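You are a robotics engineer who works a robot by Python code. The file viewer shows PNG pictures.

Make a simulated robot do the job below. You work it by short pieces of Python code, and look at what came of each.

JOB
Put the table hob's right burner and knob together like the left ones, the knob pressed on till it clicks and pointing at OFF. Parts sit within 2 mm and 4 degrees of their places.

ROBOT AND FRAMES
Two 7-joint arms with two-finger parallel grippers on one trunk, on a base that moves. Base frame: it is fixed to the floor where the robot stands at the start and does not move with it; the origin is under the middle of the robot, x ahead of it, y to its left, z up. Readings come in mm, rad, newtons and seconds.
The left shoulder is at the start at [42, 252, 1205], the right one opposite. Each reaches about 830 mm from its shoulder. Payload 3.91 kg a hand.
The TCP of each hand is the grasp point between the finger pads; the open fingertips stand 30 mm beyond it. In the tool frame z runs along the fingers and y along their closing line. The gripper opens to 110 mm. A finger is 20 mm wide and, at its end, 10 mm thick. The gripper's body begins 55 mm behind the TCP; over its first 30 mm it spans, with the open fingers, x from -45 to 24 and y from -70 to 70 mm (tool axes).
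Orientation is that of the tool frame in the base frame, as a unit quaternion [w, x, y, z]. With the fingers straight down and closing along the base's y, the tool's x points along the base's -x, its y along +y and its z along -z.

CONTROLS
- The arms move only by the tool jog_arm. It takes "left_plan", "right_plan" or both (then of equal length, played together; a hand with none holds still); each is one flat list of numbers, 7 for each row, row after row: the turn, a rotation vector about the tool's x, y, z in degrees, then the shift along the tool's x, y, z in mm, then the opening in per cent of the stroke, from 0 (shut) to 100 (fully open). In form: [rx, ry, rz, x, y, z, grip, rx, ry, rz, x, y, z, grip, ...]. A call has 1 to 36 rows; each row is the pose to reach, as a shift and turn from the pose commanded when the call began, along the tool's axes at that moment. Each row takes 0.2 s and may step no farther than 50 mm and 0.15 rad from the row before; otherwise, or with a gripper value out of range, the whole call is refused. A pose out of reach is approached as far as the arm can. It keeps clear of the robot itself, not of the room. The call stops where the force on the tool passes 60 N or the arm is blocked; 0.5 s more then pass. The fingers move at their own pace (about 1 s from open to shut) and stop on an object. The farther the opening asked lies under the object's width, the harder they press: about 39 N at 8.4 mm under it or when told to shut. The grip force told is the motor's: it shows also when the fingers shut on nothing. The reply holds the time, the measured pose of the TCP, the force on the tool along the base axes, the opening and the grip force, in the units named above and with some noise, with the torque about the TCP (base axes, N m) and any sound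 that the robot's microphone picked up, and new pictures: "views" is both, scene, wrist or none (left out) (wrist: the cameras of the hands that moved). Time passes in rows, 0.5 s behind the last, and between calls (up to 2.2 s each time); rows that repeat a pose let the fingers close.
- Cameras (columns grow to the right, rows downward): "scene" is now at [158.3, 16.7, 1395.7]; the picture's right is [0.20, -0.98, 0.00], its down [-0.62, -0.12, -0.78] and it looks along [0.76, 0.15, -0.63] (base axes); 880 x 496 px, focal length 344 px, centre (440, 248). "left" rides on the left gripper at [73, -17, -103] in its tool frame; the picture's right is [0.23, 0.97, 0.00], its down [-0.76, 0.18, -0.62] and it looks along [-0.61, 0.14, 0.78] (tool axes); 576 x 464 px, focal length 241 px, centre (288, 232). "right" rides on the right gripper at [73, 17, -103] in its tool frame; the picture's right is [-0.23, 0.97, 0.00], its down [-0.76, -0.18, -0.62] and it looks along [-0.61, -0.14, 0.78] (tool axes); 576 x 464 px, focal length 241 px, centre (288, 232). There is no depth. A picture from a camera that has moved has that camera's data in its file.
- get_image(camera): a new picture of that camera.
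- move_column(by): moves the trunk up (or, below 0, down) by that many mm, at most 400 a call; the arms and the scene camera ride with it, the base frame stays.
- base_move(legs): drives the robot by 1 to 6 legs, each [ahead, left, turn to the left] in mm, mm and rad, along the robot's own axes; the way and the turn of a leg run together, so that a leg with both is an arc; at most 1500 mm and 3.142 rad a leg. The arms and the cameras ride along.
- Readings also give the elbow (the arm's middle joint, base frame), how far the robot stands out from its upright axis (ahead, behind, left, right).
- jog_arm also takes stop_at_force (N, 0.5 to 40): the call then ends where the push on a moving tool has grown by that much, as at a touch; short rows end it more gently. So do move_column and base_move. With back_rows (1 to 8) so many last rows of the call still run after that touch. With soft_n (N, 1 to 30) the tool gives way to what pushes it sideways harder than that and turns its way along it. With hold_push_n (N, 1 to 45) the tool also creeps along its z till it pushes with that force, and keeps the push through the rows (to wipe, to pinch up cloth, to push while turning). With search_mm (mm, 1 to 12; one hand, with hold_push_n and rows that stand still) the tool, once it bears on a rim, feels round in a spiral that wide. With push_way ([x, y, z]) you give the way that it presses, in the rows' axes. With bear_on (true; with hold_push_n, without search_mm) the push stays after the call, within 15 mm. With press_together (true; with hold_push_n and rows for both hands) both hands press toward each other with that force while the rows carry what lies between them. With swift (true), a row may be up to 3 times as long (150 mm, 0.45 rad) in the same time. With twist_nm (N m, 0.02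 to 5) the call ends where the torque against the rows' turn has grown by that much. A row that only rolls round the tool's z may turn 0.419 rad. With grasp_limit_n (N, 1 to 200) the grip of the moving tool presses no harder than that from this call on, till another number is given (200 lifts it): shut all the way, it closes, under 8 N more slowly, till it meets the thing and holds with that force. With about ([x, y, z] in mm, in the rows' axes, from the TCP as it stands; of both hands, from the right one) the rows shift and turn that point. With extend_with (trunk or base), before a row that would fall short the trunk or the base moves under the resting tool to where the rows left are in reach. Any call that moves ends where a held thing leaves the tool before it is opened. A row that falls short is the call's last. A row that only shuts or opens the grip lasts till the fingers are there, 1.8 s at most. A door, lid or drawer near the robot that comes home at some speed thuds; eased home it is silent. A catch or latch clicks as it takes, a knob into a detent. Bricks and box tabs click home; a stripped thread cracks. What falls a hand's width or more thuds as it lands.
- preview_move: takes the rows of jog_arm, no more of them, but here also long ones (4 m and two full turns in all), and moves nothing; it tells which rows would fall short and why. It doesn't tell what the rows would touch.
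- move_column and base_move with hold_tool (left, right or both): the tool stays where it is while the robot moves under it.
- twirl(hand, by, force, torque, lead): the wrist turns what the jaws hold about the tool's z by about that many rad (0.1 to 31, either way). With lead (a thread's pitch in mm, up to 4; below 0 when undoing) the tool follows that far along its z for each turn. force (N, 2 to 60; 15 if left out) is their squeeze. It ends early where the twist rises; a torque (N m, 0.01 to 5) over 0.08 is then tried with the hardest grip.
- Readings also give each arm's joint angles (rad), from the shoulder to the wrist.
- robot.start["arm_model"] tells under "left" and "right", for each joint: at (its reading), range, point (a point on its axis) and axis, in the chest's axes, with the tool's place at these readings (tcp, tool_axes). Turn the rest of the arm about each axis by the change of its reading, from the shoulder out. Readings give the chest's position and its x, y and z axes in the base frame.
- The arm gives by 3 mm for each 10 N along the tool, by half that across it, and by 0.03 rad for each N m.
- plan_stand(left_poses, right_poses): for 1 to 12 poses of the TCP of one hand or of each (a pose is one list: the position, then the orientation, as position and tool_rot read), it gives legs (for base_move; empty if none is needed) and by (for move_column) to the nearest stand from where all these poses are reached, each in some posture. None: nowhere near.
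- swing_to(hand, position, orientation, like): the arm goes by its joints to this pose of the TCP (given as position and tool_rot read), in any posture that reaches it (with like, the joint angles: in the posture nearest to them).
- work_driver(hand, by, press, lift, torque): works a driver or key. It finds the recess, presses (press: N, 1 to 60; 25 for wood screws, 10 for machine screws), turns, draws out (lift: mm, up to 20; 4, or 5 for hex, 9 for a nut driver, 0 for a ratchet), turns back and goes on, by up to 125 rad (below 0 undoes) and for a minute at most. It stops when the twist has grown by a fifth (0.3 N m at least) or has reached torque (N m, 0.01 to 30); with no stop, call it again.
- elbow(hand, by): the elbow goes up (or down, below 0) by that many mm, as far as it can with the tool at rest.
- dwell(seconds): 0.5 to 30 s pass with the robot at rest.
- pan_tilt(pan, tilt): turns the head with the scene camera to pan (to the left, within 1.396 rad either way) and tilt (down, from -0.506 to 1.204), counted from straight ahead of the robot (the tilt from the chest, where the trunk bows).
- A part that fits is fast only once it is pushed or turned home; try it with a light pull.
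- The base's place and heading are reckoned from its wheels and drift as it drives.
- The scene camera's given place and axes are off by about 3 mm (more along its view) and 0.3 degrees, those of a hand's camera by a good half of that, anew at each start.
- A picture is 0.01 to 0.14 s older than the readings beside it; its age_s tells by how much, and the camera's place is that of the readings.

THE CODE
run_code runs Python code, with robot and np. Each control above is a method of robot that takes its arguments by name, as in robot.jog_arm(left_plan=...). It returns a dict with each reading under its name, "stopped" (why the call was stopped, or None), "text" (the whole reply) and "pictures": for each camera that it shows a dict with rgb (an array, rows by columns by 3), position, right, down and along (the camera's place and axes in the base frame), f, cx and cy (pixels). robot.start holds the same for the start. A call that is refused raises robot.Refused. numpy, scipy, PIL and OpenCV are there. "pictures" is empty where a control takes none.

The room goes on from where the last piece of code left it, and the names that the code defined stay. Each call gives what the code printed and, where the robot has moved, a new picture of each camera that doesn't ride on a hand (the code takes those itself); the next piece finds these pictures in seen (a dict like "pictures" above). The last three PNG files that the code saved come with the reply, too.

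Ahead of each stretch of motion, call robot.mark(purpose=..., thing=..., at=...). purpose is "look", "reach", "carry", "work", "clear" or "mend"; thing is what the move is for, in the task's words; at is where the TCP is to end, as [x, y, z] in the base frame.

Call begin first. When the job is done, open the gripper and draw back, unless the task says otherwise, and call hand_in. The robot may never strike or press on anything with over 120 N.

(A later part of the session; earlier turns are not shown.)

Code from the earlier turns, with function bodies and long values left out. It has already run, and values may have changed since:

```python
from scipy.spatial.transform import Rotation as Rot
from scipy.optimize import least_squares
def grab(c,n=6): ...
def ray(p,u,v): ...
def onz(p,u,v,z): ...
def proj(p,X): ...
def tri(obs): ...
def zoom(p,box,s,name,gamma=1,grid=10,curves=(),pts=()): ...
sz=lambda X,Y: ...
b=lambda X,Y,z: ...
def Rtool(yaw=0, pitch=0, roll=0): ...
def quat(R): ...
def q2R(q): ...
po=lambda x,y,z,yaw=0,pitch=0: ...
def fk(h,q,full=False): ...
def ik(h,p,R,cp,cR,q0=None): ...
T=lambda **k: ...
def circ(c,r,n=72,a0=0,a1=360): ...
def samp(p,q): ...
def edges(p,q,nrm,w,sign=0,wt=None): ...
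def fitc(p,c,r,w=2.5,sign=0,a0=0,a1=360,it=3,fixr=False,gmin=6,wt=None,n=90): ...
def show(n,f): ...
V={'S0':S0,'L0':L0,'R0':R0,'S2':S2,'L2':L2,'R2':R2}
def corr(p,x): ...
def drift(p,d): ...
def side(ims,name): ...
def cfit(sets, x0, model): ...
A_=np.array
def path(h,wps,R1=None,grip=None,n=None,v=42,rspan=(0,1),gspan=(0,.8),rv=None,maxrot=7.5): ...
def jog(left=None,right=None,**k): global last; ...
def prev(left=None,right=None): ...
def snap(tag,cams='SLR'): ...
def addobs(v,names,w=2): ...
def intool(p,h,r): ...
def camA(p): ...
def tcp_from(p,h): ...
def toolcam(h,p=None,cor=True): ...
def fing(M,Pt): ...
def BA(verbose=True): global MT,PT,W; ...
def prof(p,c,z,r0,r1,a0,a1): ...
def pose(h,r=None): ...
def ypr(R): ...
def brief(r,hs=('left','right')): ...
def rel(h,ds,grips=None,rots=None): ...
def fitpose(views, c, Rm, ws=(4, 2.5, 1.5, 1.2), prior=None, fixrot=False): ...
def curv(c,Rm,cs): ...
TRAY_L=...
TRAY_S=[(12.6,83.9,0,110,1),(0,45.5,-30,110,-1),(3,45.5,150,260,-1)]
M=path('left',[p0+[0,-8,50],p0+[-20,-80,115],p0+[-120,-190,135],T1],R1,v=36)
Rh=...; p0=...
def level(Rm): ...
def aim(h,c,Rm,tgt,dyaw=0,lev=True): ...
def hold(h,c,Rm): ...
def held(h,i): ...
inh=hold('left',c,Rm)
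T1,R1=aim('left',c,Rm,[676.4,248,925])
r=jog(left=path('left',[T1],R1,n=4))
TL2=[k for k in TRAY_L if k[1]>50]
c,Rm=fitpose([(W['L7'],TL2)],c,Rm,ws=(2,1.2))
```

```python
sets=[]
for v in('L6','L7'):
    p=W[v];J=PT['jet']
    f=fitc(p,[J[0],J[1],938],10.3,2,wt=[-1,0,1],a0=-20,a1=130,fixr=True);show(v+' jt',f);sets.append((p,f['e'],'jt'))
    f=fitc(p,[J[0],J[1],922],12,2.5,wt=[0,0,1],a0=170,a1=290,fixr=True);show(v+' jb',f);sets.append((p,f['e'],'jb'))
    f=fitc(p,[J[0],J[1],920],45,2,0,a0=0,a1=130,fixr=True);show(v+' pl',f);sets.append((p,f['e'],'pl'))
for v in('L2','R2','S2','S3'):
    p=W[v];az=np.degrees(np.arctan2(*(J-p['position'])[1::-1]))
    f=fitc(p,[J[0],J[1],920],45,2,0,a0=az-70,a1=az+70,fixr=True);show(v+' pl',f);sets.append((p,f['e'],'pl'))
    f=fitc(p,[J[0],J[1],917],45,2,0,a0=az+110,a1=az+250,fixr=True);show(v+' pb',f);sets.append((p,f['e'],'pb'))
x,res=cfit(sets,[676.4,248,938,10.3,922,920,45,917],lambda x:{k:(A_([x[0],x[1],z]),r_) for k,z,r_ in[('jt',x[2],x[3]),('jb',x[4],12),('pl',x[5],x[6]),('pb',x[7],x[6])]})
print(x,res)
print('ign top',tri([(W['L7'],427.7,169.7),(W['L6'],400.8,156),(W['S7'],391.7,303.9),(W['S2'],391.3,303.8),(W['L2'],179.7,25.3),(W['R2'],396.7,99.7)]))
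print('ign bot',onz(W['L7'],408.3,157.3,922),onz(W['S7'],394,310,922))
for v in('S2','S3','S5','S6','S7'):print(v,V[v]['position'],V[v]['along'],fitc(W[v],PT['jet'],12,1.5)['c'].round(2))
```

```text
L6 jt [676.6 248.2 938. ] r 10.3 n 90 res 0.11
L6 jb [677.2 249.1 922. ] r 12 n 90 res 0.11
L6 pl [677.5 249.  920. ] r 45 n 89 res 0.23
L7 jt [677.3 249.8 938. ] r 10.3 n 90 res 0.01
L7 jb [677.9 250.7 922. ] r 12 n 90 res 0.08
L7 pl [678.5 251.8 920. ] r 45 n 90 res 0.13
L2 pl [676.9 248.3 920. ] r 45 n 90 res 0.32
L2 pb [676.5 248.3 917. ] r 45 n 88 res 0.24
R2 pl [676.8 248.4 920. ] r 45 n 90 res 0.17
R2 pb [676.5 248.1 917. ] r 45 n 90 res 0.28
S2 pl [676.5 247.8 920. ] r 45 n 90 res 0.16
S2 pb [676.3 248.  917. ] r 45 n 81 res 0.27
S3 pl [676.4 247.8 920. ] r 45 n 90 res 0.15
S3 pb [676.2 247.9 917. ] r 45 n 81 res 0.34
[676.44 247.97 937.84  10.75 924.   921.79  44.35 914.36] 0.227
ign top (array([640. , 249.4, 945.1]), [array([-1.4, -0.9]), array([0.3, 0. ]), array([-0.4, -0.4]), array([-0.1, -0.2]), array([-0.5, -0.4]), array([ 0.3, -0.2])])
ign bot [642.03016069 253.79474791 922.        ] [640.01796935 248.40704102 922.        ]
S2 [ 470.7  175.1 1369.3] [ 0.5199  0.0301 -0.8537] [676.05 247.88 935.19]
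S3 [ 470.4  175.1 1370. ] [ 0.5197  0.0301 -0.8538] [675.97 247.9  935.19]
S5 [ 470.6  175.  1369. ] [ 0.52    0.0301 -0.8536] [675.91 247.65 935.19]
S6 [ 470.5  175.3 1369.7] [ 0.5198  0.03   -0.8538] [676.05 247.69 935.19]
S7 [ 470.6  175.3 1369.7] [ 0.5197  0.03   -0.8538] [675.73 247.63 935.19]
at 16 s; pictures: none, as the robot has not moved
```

```python
B=A_([676.5,248.0])
def anchor(p,items,ws=(3,2,1.2),sig=1.2,verbose=True):
    # items: (centre,r,a0,a1,sign); shift the camera so that fixed circles fit
    p=dict(p);p0=p['position'].copy();H,Wd=p['rgb'].shape[:2]
    for w in ws:
        D=[]
        for c_,r_,a0,a1,sg in items:
            n=max(8,int((a1-a0)/6));X=circ(c_,r_,n,a0,a1);q=proj(p,X);t=proj(p,circ(c_,r_,n,a0+.1,a1+.1))-q
            nr=np.c_[t[:,1],-t[:,0]];nr/=np.linalg.norm(nr,axis=1)[:,None];nr*=np.sign(((q-proj(p,c_))*nr).sum(1))[:,None]
            e,g=edges(p,q,nr,w,*((sg,None) if np.isscalar(sg) else (0,sg)))
            ok=(g>6)&(e[:,0]>2)&(e[:,1]>2)&(e[:,0]<Wd-2)&(e[:,1]<H-2);D.append((X[ok],e[ok],nr[ok]))
        f=lambda x:np.r_[np.concatenate([((proj(p,X-x)-e)*nr).sum(1) for X,e,nr in D]),(p['position']+x-p0)/sig*.2]
        s=least_squares(f,np.zeros(3),loss='cauchy',f_scale=w/4);p['position']=p['position']+s.x
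    if verbose:print('anchor shift',(p['position']-p0).round(2),'res',np.median(abs(s.fun)).round(2),(abs(s.fun)<.6).sum(),len(s.fun))
    return p
# socket model from L6/R3/L2/R2/S2
SK=['sFL','sFR','sBL','sBR'];sets=[]
for v,ks in(('L6',['sFR']),('R3',['sBR']),('L2',['sFL','sBL','sBR']),('R2',SK),('S3',['sBL','sBR']),('L0',['sFL','sFR']),('S0',SK)):
    p=W[v]
    for k in ks:
        s_=PT[k];az=np.degrees(np.arctan2(*(s_-p['position'])[1::-1]))
        sets.append((p,fitc(p,[s_[0],s_[1],922.5],9.6,1.8,1,az-80,az+80,fixr=True,n=30)['e'],k+'t'))
        if v!='L6':sets.append((p,fitc(p,[s_[0],s_[1],916.5],9.6,1.8,1,az+100,az+260,fixr=True,n=30)['e'],k+'b'))
def skpos(x,i): a=np.radians(x[2]+[135,225,45,-45][i]);return [x[0]+x[3]*np.cos(a),x[1]+x[3]*np.sin(a)]
xs,res=cfit(sets,[676.5,248,-2.6,103.3,922.5,916.5,9.6],lambda x:{k+t:(A_(skpos(x,i)+[z]),x[6]) for i,k in enumerate(SK) for t,z in(('t',x[4]),('b',x[5]))})
print(xs,res);SKP={k:A_(skpos(xs,i)) for i,k in enumerate(SK)}
def skitems(p,ks=SK):
    o=[]
    for k in ks:
        s_=SKP[k];az=np.degrees(np.arctan2(*(s_-p['position'][:2])[::-1]))
        o+=[(np.r_[s_,xs[4]],xs[6],az-80,az+80,1),(np.r_[s_,xs[5]],xs[6],az+110,az+250,1)]
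    return o
JET=[(np.r_[B,938],10.3,-20,130,[-1,0,1]),(np.r_[B,923],12,170,290,[0,0,1])]
anchor(W['L6'],skitems(W['L6'],['sFR'])+JET)
p=anchor(W['L7'],skitems(W['L7'],['sFR','sFL','sBL'])+JET)
c1,Rm1=fitpose([(p,TL2)],c+p['position']-W['L7']['position'],Rm,ws=(2,1.2))
ps=anchor(W['S7'],skitems(W['S7'],['sFR','sFL','sBL'])+[(PT['jet'],12,0,360,0)],ws=(1.5,1.2))
fitpose([(ps,[(12.6,83.9,-10,110,1),(0,80.6,160,240,1)])],c1,Rm,ws=(2,1.2),fixrot='z')
```

```text
[676.33 248.11  -2.65 103.28 921.94 917.52   9.66] 0.137
anchor shift [-0.18 -0.39  0.07] res 0.2 70 96
anchor shift [-0.33 -1.15 -1.02] res 0.42 89 139
pose [677.98 248.98 924.92] tilt(n_x,n_y deg) [0.15 0.01] res 0.1 inl 82 90
anchor shift [ 0.39  0.58 -0.17] res 0.11 151 158
pose [678.15 249.82 924.92] tilt(n_x,n_y deg) [ 0.14 -0.01] res 0.17 inl 60 62
at 16 s; pictures: none, as the robot has not moved
```

```python
dx,dy=-1.65,-1.35
r=jog(left=rel('left',[[dx,dy,-1],[dx,dy,-2.5],[dx,dy,-4.5],[dx,dy,-6.5],[dx,dy,-8],[dx,dy,-9.5]]),stop_at_force=5)
snap('8','SL')
c,Rm=held('left',inh);print(c)
p=anchor(W['L8'],skitems(W['L8'],['sFR','sFL','sBL'])+JET)
c1,Rm1=fitpose([(p,TL2)],c+p['position']-W['L8']['position'],Rm,ws=(5,3,2,1.2))
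ps=anchor(W['S8'],skitems(W['S8'],['sFR','sFL','sBL'])+[(PT['jet'],12,0,360,0)],ws=(1.5,1.2))
fitpose([(ps,[(12.6,83.9,-10,110,1),(0,80.6,160,240,1)])],c1,Rm1,ws=(2,1.2),fixrot='z')
zoom(p,(250,40,550,290),5,'a.png',0.6,20)
```

```text
t 17.6 stopped stopped in row 6 (left hand): the force on the tool changed by as much as was asked; the commanded pose now lies on the row's line, as far along as the tool got
  left [671.5 160.5 953.2] ypr [ 0.03 -0.45 12.37] F [-0.9, 0.3, -0.4] M [-0.09, 0.02, 0.01] w 3.6 gf 38.6 q [ 1.93  0.08 -1.8   1.85  1.59 -1.56  1.77]
   {'stopped in row 6 (left hand)': "the force on the tool changed by as much as was asked; the commanded pose now lies on the row's line, as far along as the tool got"}
[677.24844089 246.57697509 917.85841766]
anchor shift [-0.87  0.43 -0.85] res 0.35 101 142
pose [676.43 246.5  917.63] tilt(n_x,n_y deg) [ 0.17 -0.05] res 0.14 inl 80 83
anchor shift [ 0.34  0.53 -0.01] res 0.1 164 177
pose [676.62 247.38 917.63] tilt(n_x,n_y deg) [ 0.17 -0.05] res 0.15 inl 53 54
at 18 s; pictures: scene, a.png
```

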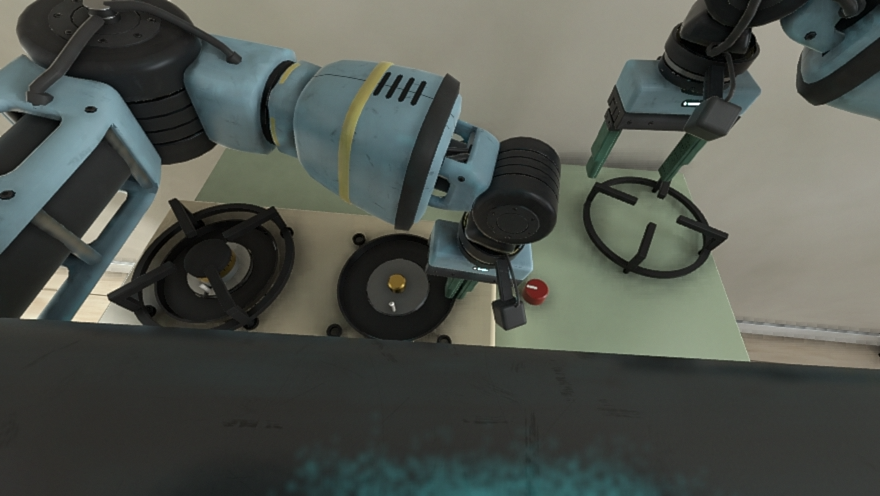

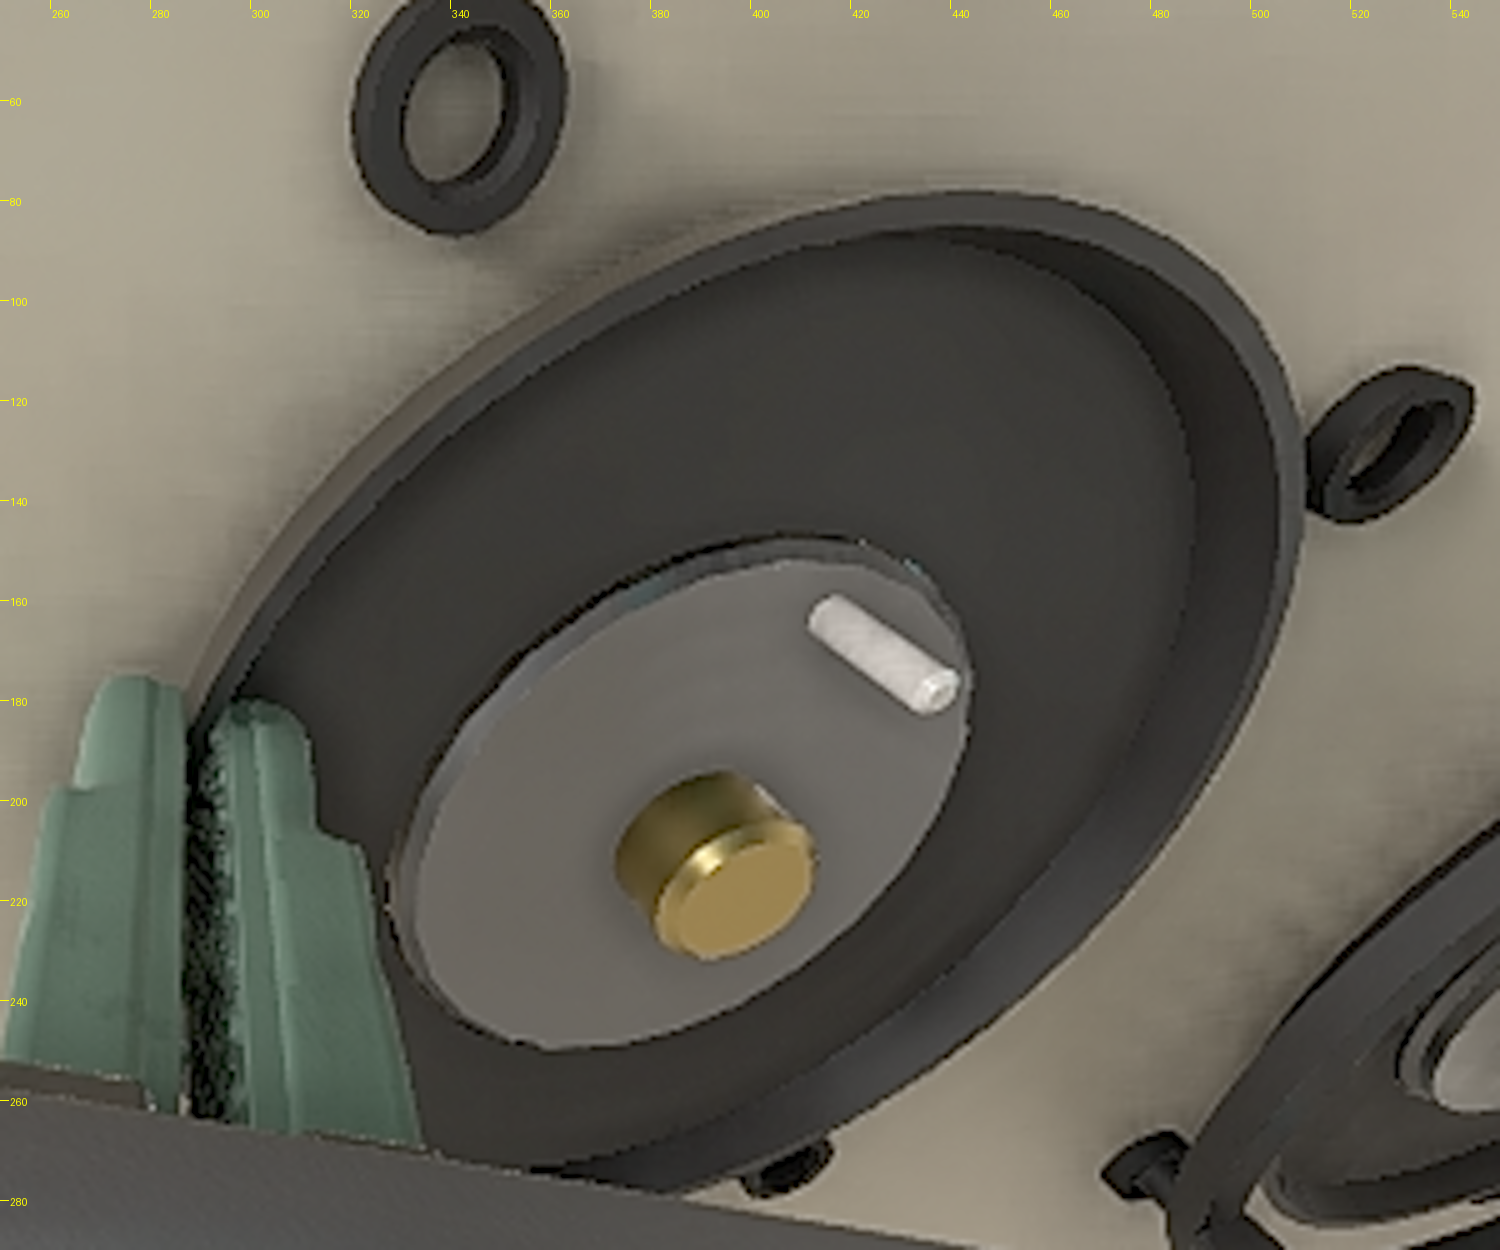

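```python
p0,Rh=pose('left')
Rb=Rtool(-75);H1=A_([914.4,261,925])
robot.mark(purpose='clear',thing="right burner's drip tray",at=(p0-22*Rh[:,2]).tolist())
up=-Rh[:,2]
r=jog(left=rel('left',[0*up,0*up,8*up,22*up],[13,13,13,15]))
p0,Rh=pose('left')
M=path('left',[p0+[15,-2,35],[800,225,1015],[895,257,975],H1],Rb,grip=74,rspan=(.08,.95),gspan=(.08,.8))
print(len(M));r=prev(M)
if 'every row' in r['text']:
    robot.mark(purpose='reach',thing="right burner's base",at=[914.4,261,884])
    r=jog(left=M);snap('9','SL')
    zoom(W['L9'],(150,20,450,280),5,'a.png',0.8,20,curves=[circ(PT['basehole'],12.3),circ([914.4,261,851.5],43.2)])
    zoom(W['S9'],(140,200,480,350),5,'b.png',0.6,20)
```

```text
t 19.3 stopped None
  left [670.3 158.4 974.2] ypr [ 0.11 -0.42 12.47] F [-0.1, -0.3, 0.2] M [0.01, -0.01, -0.01] w 15.8 gf 0.2 q [ 1.96  0.07 -1.76  1.86  1.63 -1.59  1.77]
16
every row is in reach
t 22.9 stopped None
  left [914.5 259.7 925.1] ypr [-7.518e+01 -4.000e-02 -1.600e-01] F [-0.3, 0.3, 0.2] M [-0.02, -0.02, 0.03] w 73.8 gf 0.1 q [ 1.79  0.24 -1.68  1.11  1.54 -1.41 -0.43]
at 23 s; pictures: scene, a.png, b.png
```

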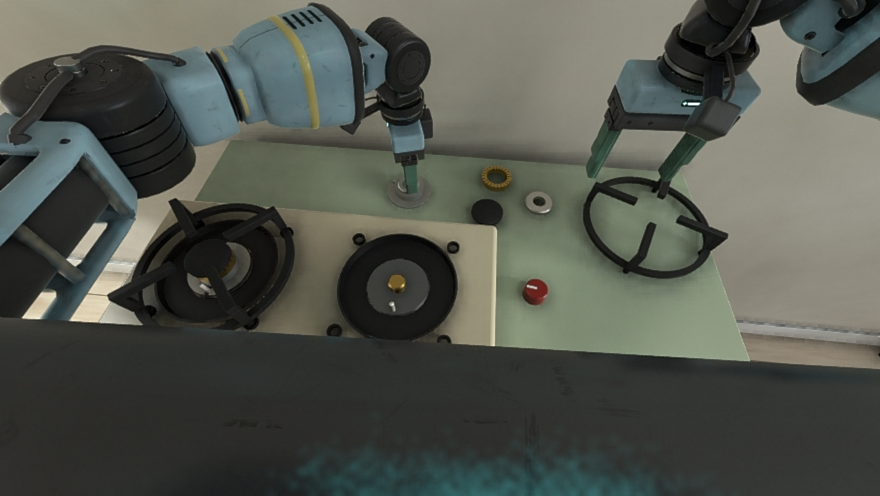

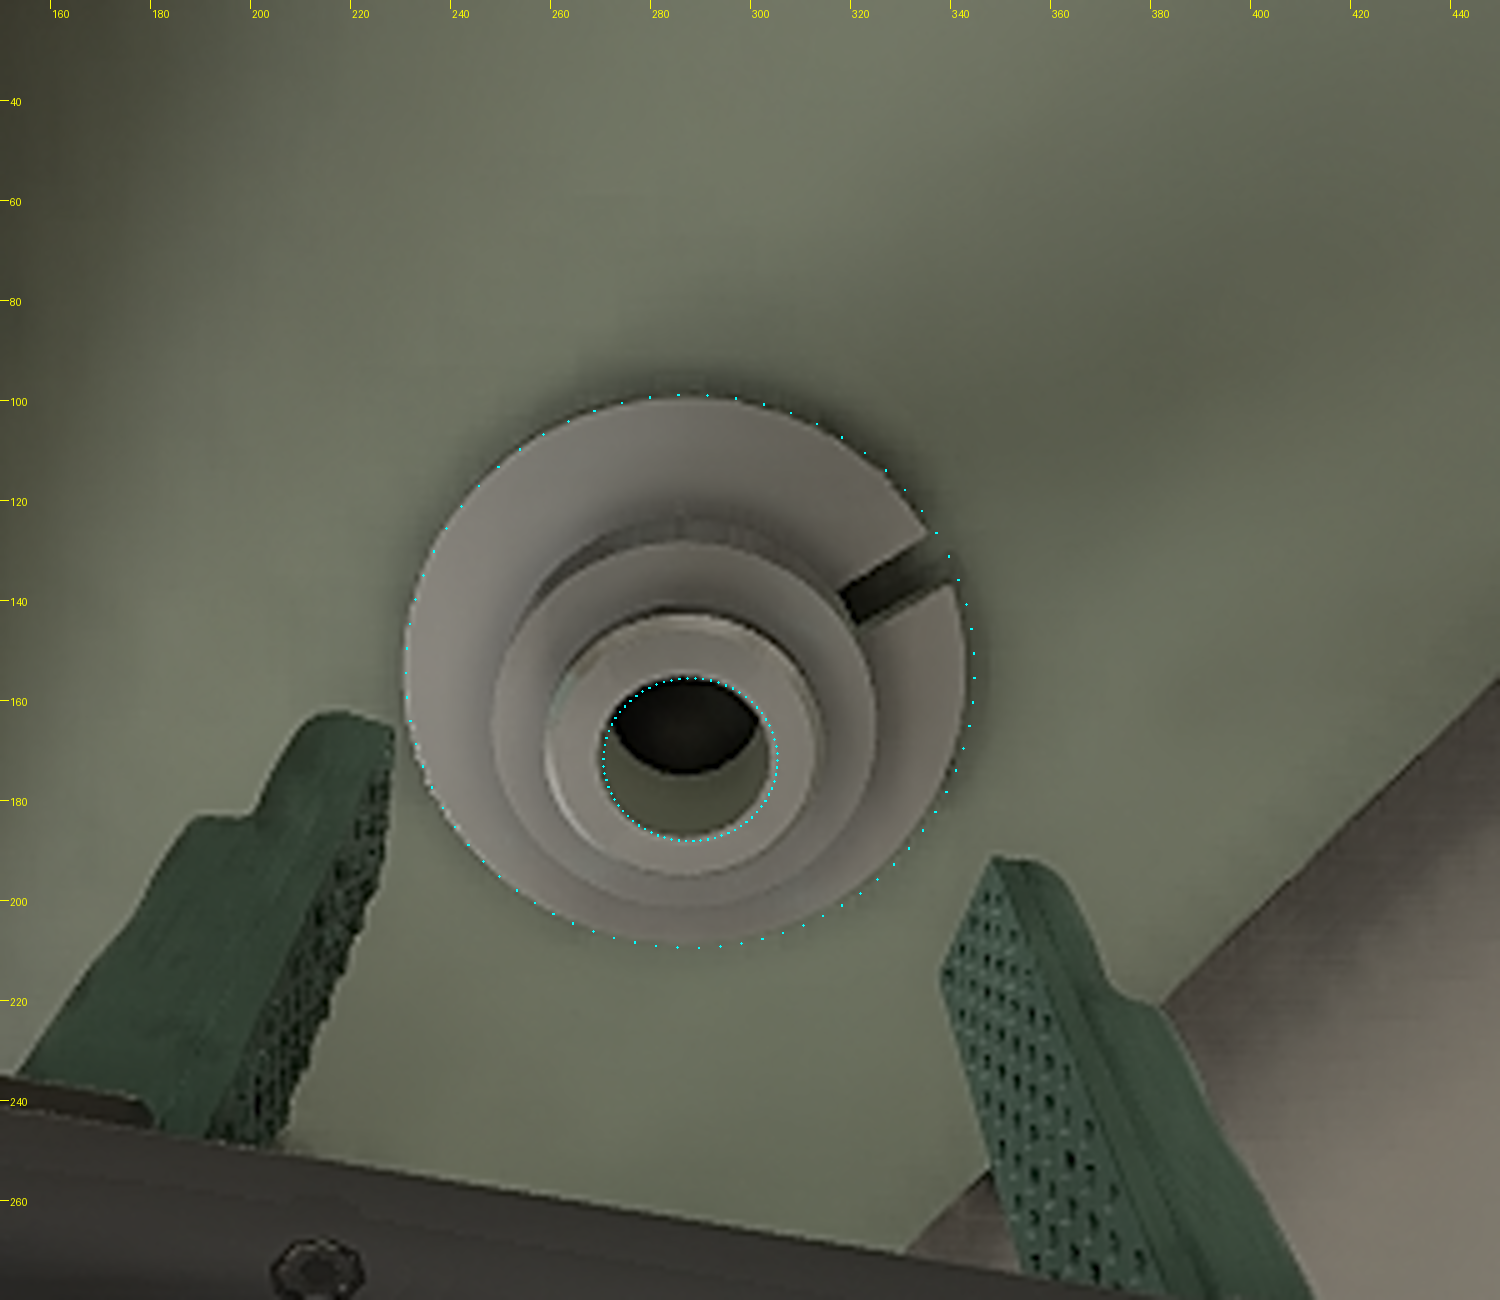

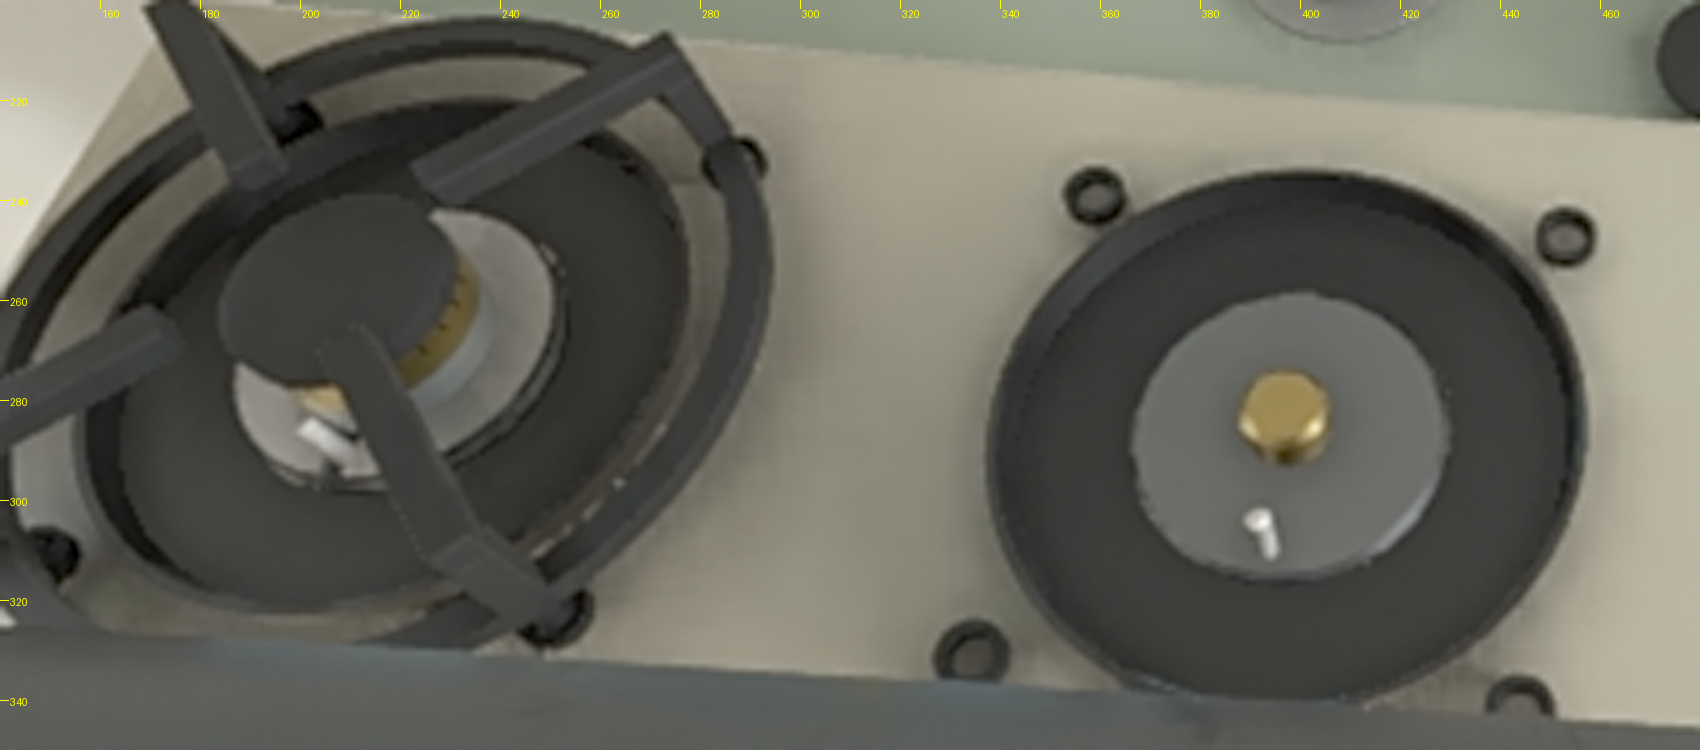

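```python
c=PT['basehole'];sets=[]
for v in('L3','L9'):
    p=W[v]
    for k,z,r_ in(('h',870,12.3),('c',863.5,28.3),('f',851.5,43.2)):
        f=fitc(p,[c[0],c[1],z],r_,2.5,0,gmin=3);show(v+k,f);sets.append((p,f['e'],k+v))
f=fitc(W['L9'],[c[0],c[1],848],12.3,2.5,1,225,330,fixr=True);sets.append((W['L9'],f['e'],'bL9'))
def mod(x):
    o={}
    for v,d in(('L3',A_([0,0,0])),('L9',A_([x[8],x[9],0]))):
        for k,z,r_ in(('h',x[2],x[3]),('c',x[4],x[5]),('f',x[6],x[7]),('b',x[10],x[3])):o[k+v]=(A_([x[0],x[1],z])+d,r_)
    return o
xb,res=cfit(sets,[c[0],c[1],870,12.3,863.5,28.3,851.5,43.2,0,0,848],mod);print(xb,res)
def slot(p,c,Rm,a,z,r0=32,r1=41,hw=3.6):
    # angle of the slot's middle in the object's frame
    for w in(4,2,1.5):
        out=[]
        u=A_([np.cos(np.radians(a)),np.sin(np.radians(a)),0]);t=A_([-u[1],u[0],0]);rr=np.linspace(r0,r1,12)
        for s_ in(-1,1):
            X=np.outer(rr,u)+s_*hw*t+[0,0,z];q=proj(p,X@Rm.T+c);nr=proj(p,(X+s_*t)@Rm.T+c)-q;sc=np.linalg.norm(nr,axis=1);nr/=sc[:,None]
            e,g=edges(p,q,nr,w,wt=[1,-.6,.6]);out.append(s_*(hw+np.median((((e-q)*nr).sum(1)/sc)[g>2])))
        a+=np.degrees(np.mean(out)/rr.mean())
    print('slot',round(a,2),'width',round(out[1]-out[0],2));return a
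cb=A_([xb[0]+xb[8],xb[1]+xb[9],848.])
slot(W['L3'],A_([xb[0],xb[1],848.]),np.eye(3),60,xb[6]-848);slot(W['L9'],cb,np.eye(3),60,xb[6]-848)
```

```text
L3h [914.4 261.  870. ] r 12.32 n 90 res 0.08
L3c [914.6 260.7 863.5] r 28.15 n 90 res 0.08
L3f [914.5 260.8 851.5] r 43.1 n 87 res 0.08
L9h [913.4 261.  870. ] r 12.17 n 90 res 0.08
L9c [913.5 260.8 863.5] r 27.79 n 90 res 0.08
L9f [913.5 260.8 851.5] r 42.63 n 87 res 0.09
[921.47 248.34 852.42  13.5  845.73  30.78 832.43  47.19  -4.38   5.51
 829.12] 0.084
slot 59.62 width 8.26
slot 59.4 width 8.42
at 23 s; pictures: none, as the robot has not moved
```

```python
def closing(M,n=2,g=0):
    e=M[-1].copy();e[6]=g/1.1
    return np.vstack([M]+[e]*n)
M=path('left',[[913.7,260.9,883.2]],Rb,grip=68,n=5)
r=jog(left=closing(M,3))
snap('10','L')
GW=[-1,1,-.3]
BASE=[(22,12.25,0,360,1),(3.5,42.9,75,150,0),(3.5,42.9,225,335,0),(15.5,28,60,150,-1)]
c,Rm=fitpose([(W['L10'],BASE)],[913.7,260.9,848],np.eye(3),ws=(5,3,2,1.2))
a=slot(W['L10'],c,Rm,59.5,3.5,hw=4.1)
zoom(W['L10'],(170,60,420,280),6,'a.png',0.8,20,curves=curv(c,Rm,BASE))
```

```text
t 25.2 stopped None
  left [914.6 260.2 883.7] ypr [-75.17   0.13   0.16] F [0.4, -0.4, 0.2] M [0.01, 0.0, -0.01] w 53.7 gf 38.7 q [ 1.73  0.22 -1.72  1.06  1.52 -1.33 -0.46]
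   {'left_mean force': [0.31, -0.3, -0.02], 'right_mean force': [-0.1, 0.44, -0.24]}
pose [915.26 259.2  847.2 ] tilt(n_x,n_y deg) [0.32 0.11] res 0.11 inl 196 198
slot 58.84 width 7.68
at 25 s; pictures: scene, a.png
```

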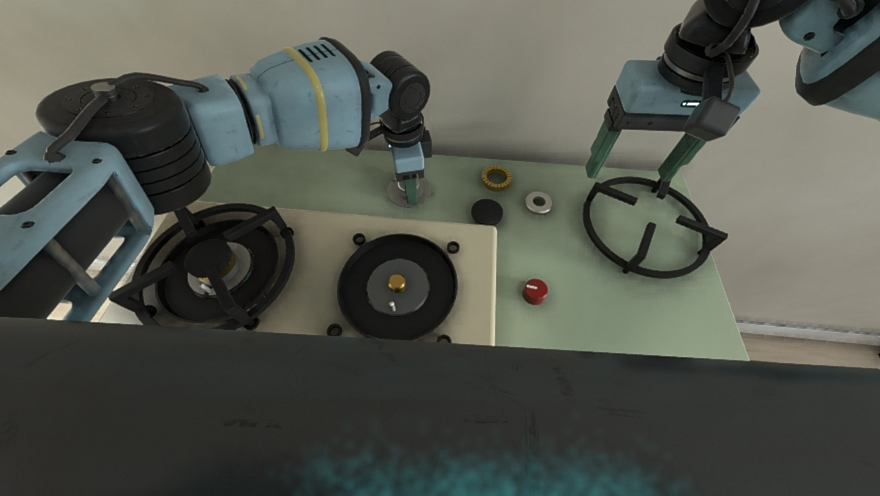

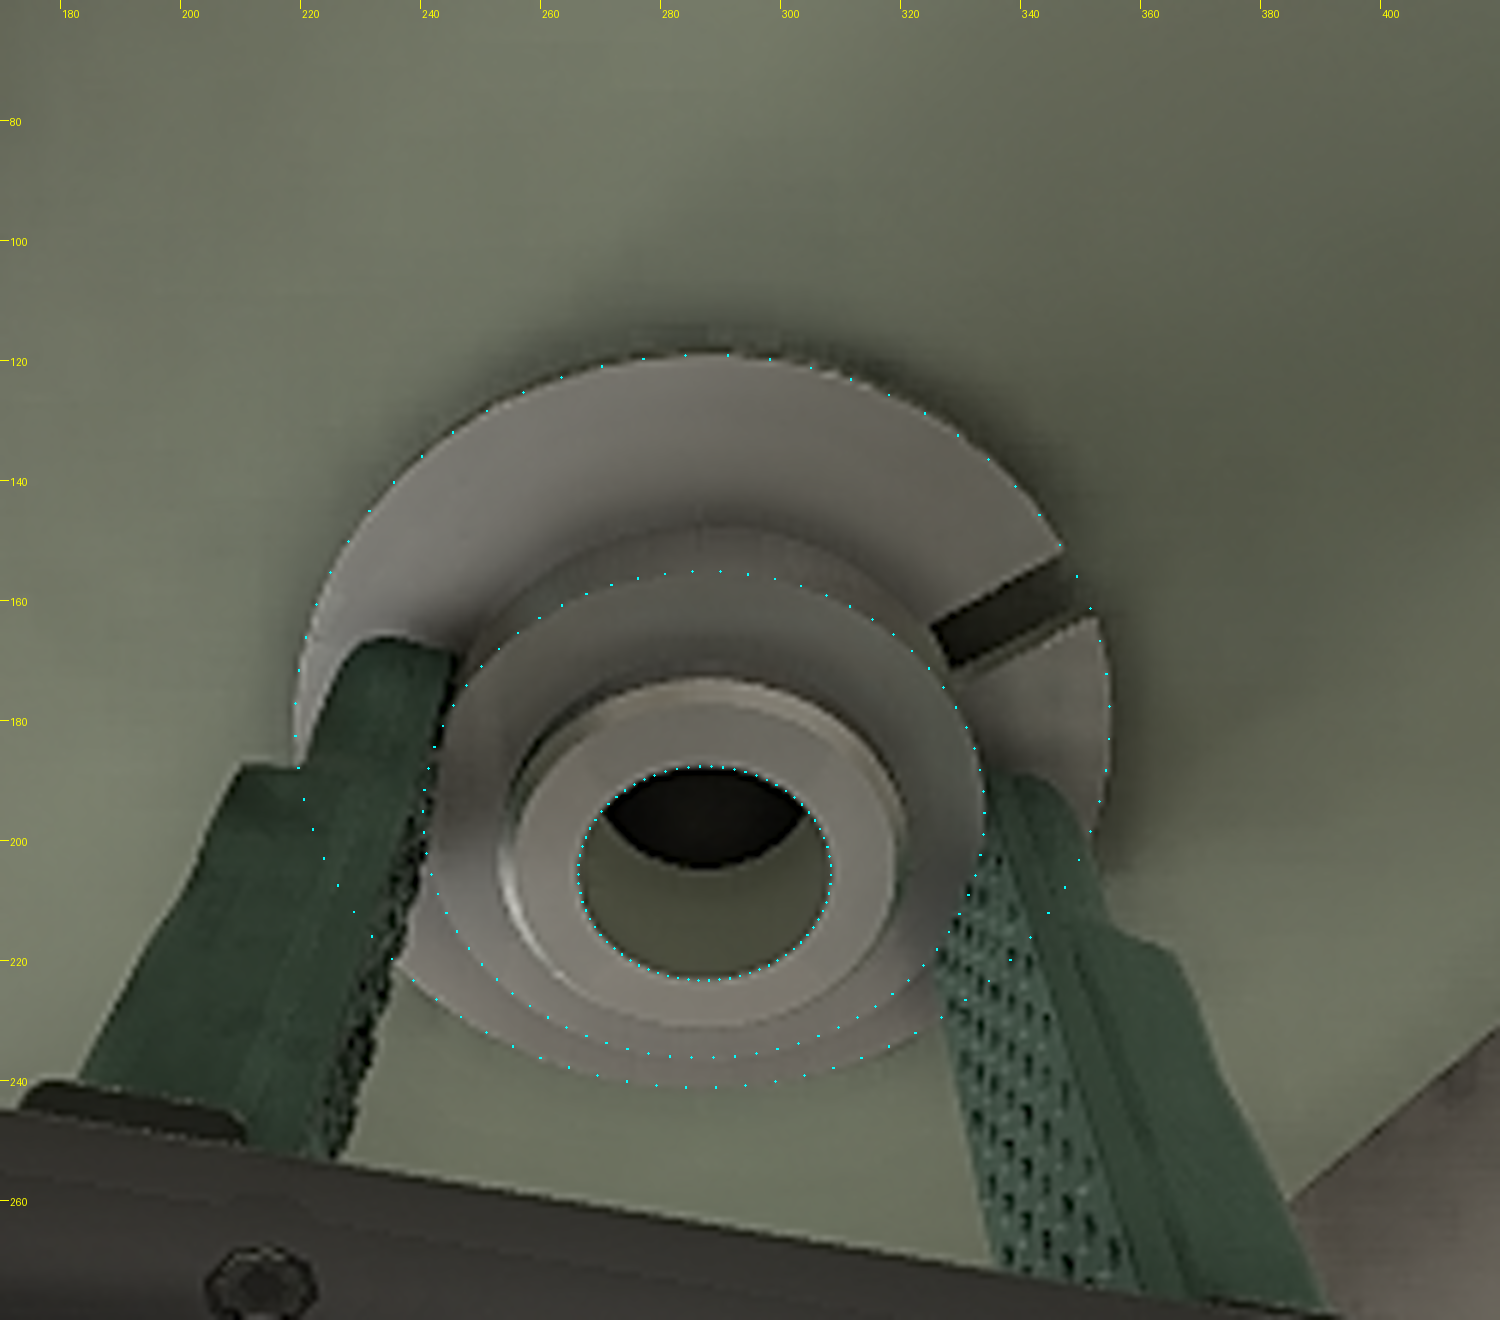

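```python
B=A_([676.4,248.05])
Rm=Rm@Rot.from_euler('z',a,degrees=True).as_matrix()   # object x = slot
BASE=[(z,r_,a0-a,a1-a,s_) for z,r_,a0,a1,s_ in BASE]
inh=hold('left',c,Rm);T1,R1=aim('left',c,Rm,np.r_[B,952],dyaw=177.5-a,lev=False);print(T1,ypr(R1))
R1=Rtool(ypr(R1)[0]);p0,_=pose('left')
M=path('left',[p0+[-4,0,55],[850,257,1000],[740,251,1015],T1],R1,rspan=(.08,.97),v=36)
print(len(M));r=prev(M)
if 'every row' in r['text']:
    robot.mark(purpose='carry',thing="right burner's base",at=(T1-[0,0,29]).tolist())
    r=jog(left=M);snap('11','SL')
    c,Rm=held('left',inh);print(c)
    zoom(W['L11'],(0,0,576,300),3,'a.png',0.7,20,curves=curv(c,Rm,BASE)+[circ(np.r_[B,930],83.9)]+[circ(np.r_[SKP[k],922],9.66,24) for k in SK])
    zoom(W['S11'],(320,210,480,350),8,'b.png',0.6,20,curves=curv(c,Rm,BASE))
```

```text
[675.87242312 246.97224474 988.51630807] [43.5   0.13  0.16]
24
every row is in reach
t 30.4 stopped None
  left [676.4 246.4 988.3] ypr [43.52  0.22  0.1 ] F [0.1, -0.2, -1.4] M [0.0, -0.01, 0.02] w 53.7 gf 38.6 q [ 1.94  0.48 -1.71  2.16  1.54 -1.45  2.44]
[677.04090115 247.52545156 951.78836825]
at 30 s; pictures: scene, a.png, b.png
```

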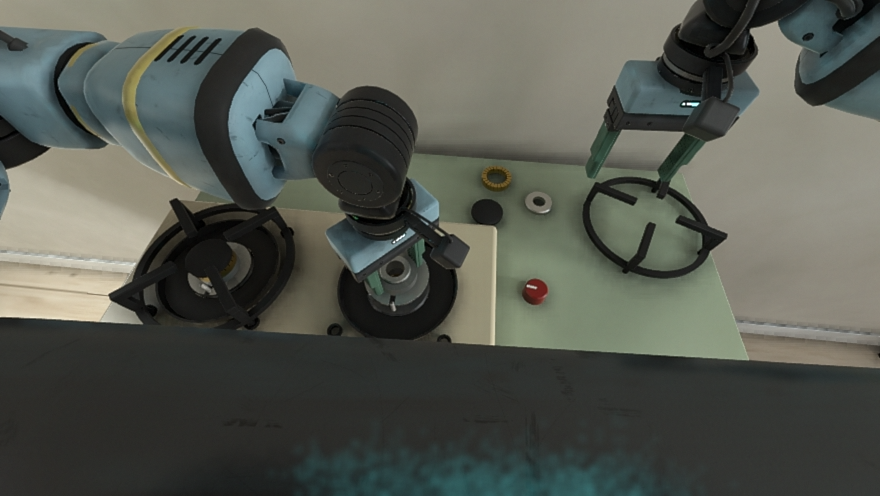

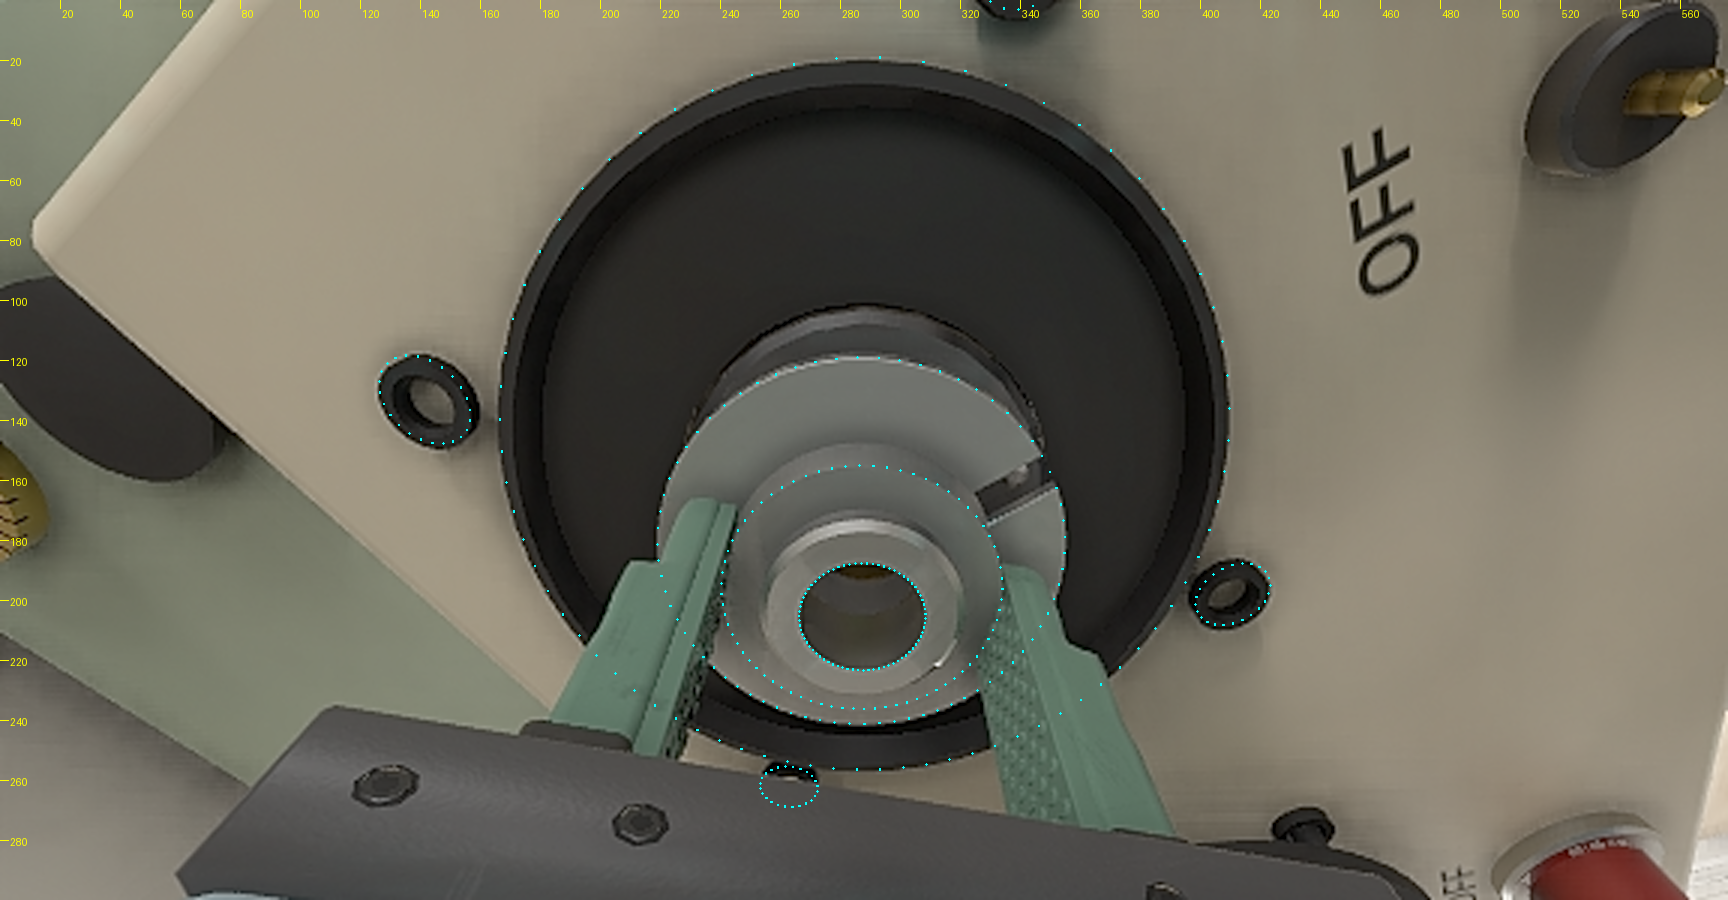

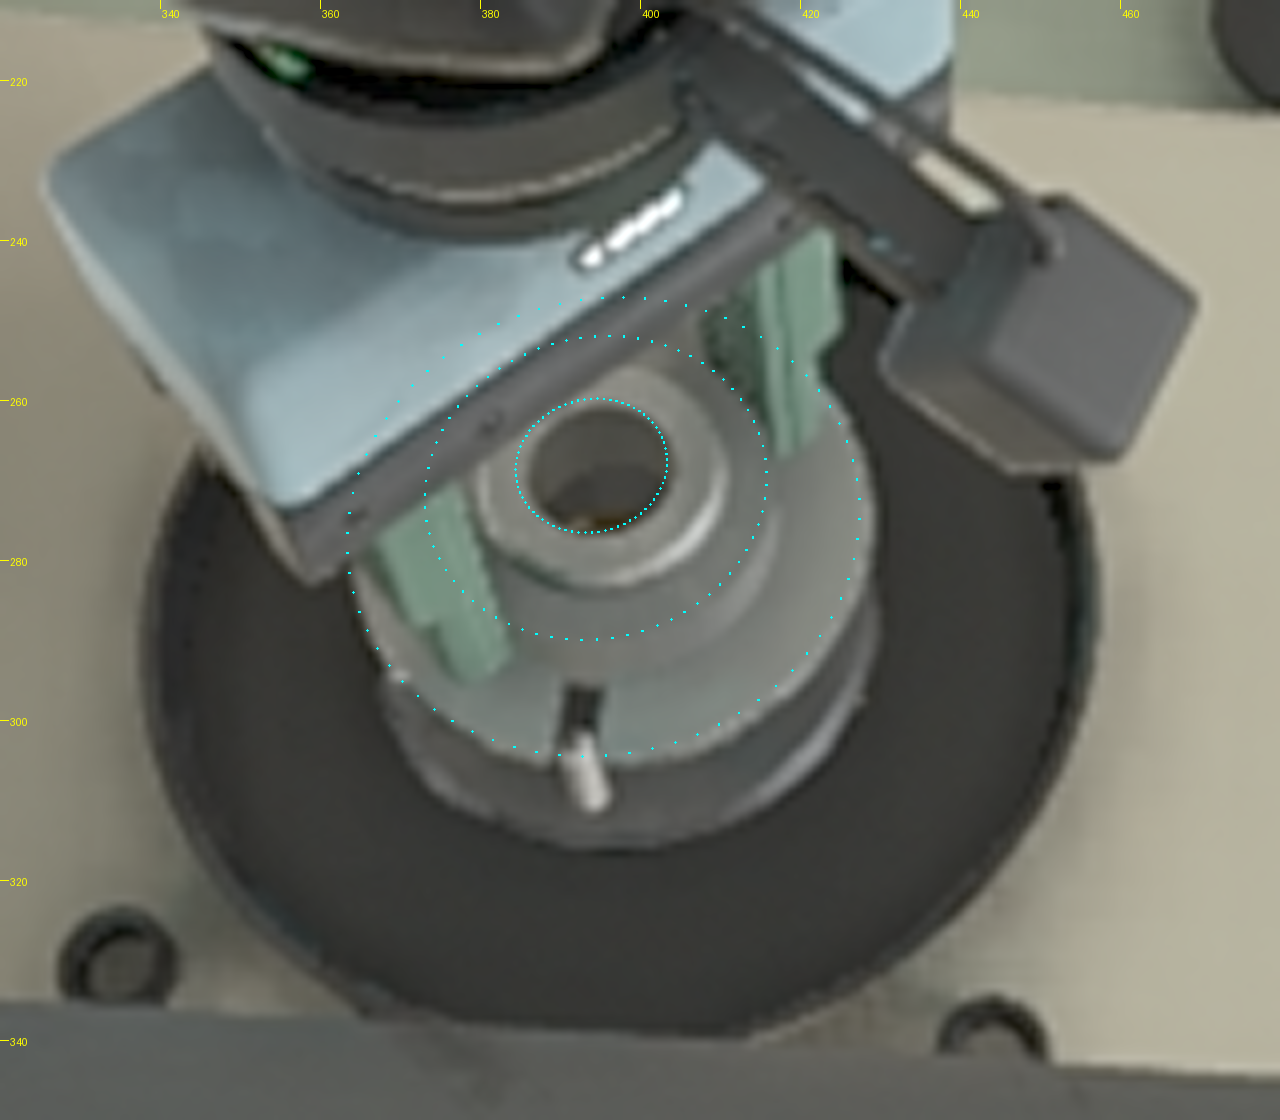

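```python
ps=anchor(W['S9'],skitems(W['S9'])+[(PT['jet'],12,0,360,0)],ws=(1.5,1.2))
TC,_=fitpose([(ps,[(12.6,83.9,-80,110,1),(0,80.6,160,240,1)])],np.r_[B,917.2],np.eye(3),ws=(2,1.2),fixrot=True)
TC,_=fitpose([(ps,[(12.6,83.9,-80,110,1),(0,80.6,160,240,1)])],np.r_[B,917.2],np.eye(3),ws=(2,1.2),fixrot='z')
TRIM=[(TC+[0,0,12.6],83.9,0,360,1)]
p=anchor(W['L11'],skitems(W['L11'],['sFL','sBR']))
fitpose([(p,[(12.6,83.9,0,360,1)])],TC,np.eye(3),ws=(2,1.2),fixrot='z')
fitpose([(p,BASE)],c+p['position']-W['L11']['position'],Rm,ws=(2,1.2))
p=anchor(W['L11'],skitems(W['L11'],['sFL','sBR'])+TRIM)
c1,Rm1=fitpose([(p,BASE)],c+p['position']-W['L11']['position'],Rm,ws=(2,1.2))
a=slot(p,c1,Rm1,0,3.5,hw=3.9);print('slot dir',a+np.degrees(np.arctan2(Rm1[1,0],Rm1[0,0])))
ps=anchor(W['S11'],skitems(W['S11'],['sFR','sFL'])+[(TC+[0,0,12.6],83.9,60,130,1),(TC+[0,0,12.6],83.9,260,290,1),(TC,80.6,160,240,1)],ws=(1.5,1.2))
BS=[(22,12.25,0,360,1),(3.5,42.9,10,110,-1),(3.5,42.9,-75,-10,-1)]
fitpose([(ps,BS)],c1,Rm1,ws=(2,1.2),fixrot='z')
c2,_=fitpose([(ps,BS),(p,BASE)],c1,Rm1,ws=(2,1.2),fixrot=True)
print('ign',tri([(p,339.3,158.5),(W['S9'],391.7,303.9)]))
zoom(W['L11'],(490,0,576,70),14,'a.png',0.7,10)
```

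```text
anchor shift [ 0.49  0.6  -0.43] res 0.11 207 223
pose [676.65 247.41 916.79] tilt(n_x,n_y deg) [0. 0.] res 0.1 inl 77 79
pose [676.36 247.34 917.2 ] tilt(n_x,n_y deg) [0. 0.] res 0.11 inl 75 79
anchor shift [-0.59 -0.75 -1.15] res 0.25 58 96
pose [676.19 247.49 917.2 ] tilt(n_x,n_y deg) [0. 0.] res 0.2 inl 101 108
pose [676.38 246.77 950.87] tilt(n_x,n_y deg) [-0.35 -0.17] res 0.11 inl 194 200
anchor shift [-0.49 -0.84 -0.94] res 0.3 112 153
pose [676.47 246.68 951.08] tilt(n_x,n_y deg) [-0.35 -0.17] res 0.11 inl 194 200
slot 0.31 width 7.41
slot dir 177.8322701587928
anchor shift [ 0.35  0.7  -0.47] res 0.1 90 90
pose [676.34 246.5  951.08] tilt(n_x,n_y deg) [-0.35 -0.17] res 0.26 inl 161 174
pose [676.46 246.66 951.11] tilt(n_x,n_y deg) [-0.35 -0.17] res 0.19 inl 348 373
ign (array([639.2, 248.9, 946.2]), [array([ 0.1, -0.9]), array([-0.3, -0.3])])
at 30 s; pictures: a.png
```

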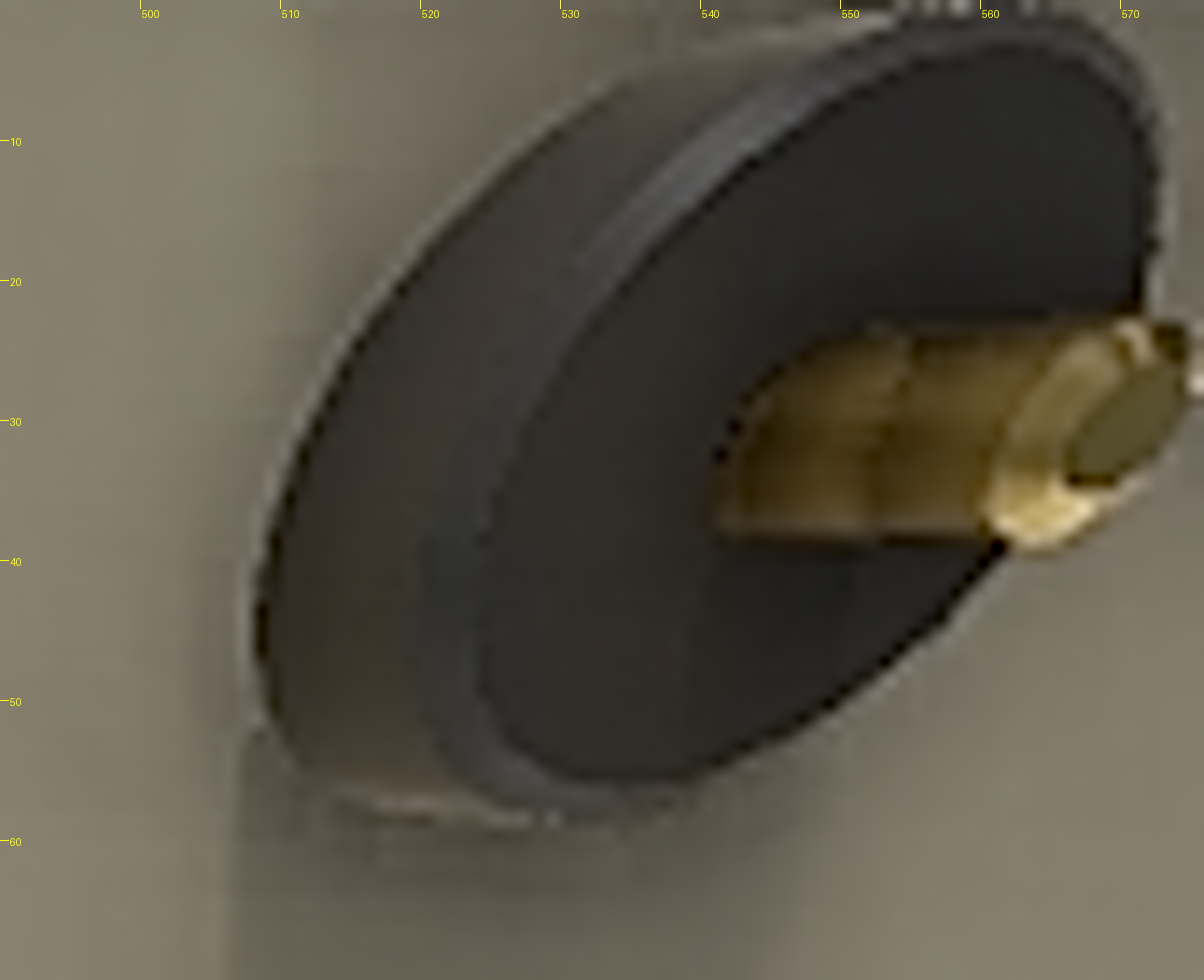

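```python
dx,dy=0,1.3
r=jog(left=rel('left',[[dx,dy,-z] for z in(2,6,10,14,18,22,26,28.5,30.5)]),stop_at_force=6)
snap('12','SL')
c,Rm=held('left',inh);print(c)
p=anchor(W['L12'],skitems(W['L12'],['sFL','sBR'])+TRIM)
ps=anchor(W['S12'],skitems(W['S12'],['sFR','sFL'])+[(TC+[0,0,12.6],83.9,60,130,1),(TC+[0,0,12.6],83.9,260,290,1),(TC,80.6,160,240,1)],ws=(1.5,1.2))
c2,Rm2=fitpose([(ps,BS[1:]),(p,BASE)],c+p['position']-W['L12']['position'],Rm,ws=(3,2,1.2))
side([zoom(p,(190,90,390,270),5,None,0.7,20),zoom(ps,(340,230,460,340),8,None,0.6,20)],'a.png')
```

```text
t 32.2 stopped stopped in row 7 (left hand): the force on the tool changed by as much as was asked; the commanded pose now lies on the row's line, as far along as the tool got
  left [676.1 247.6 972.4] ypr [43.48  0.29  0.19] F [-1.0, -0.2, 0.2] M [-0.03, 0.03, 0.0] w 53.7 gf 39.1 q [ 1.91  0.49 -1.73  2.16  1.49 -1.44  2.44]
   {'stopped in row 7 (left hand)': "the force on the tool changed by as much as was asked; the commanded pose now lies on the row's line, as far along as the tool got"}
[676.66512515 248.77847099 935.91195703]
anchor shift [-0.24 -1.27 -1.05] res 0.28 101 128
anchor shift [ 0.29  0.7  -0.34] res 0.1 86 87
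pose [676.32 247.51 935.08] tilt(n_x,n_y deg) [-0.32 -0.29] res 0.18 inl 229 251
at 32 s; pictures: scene, a.png
```

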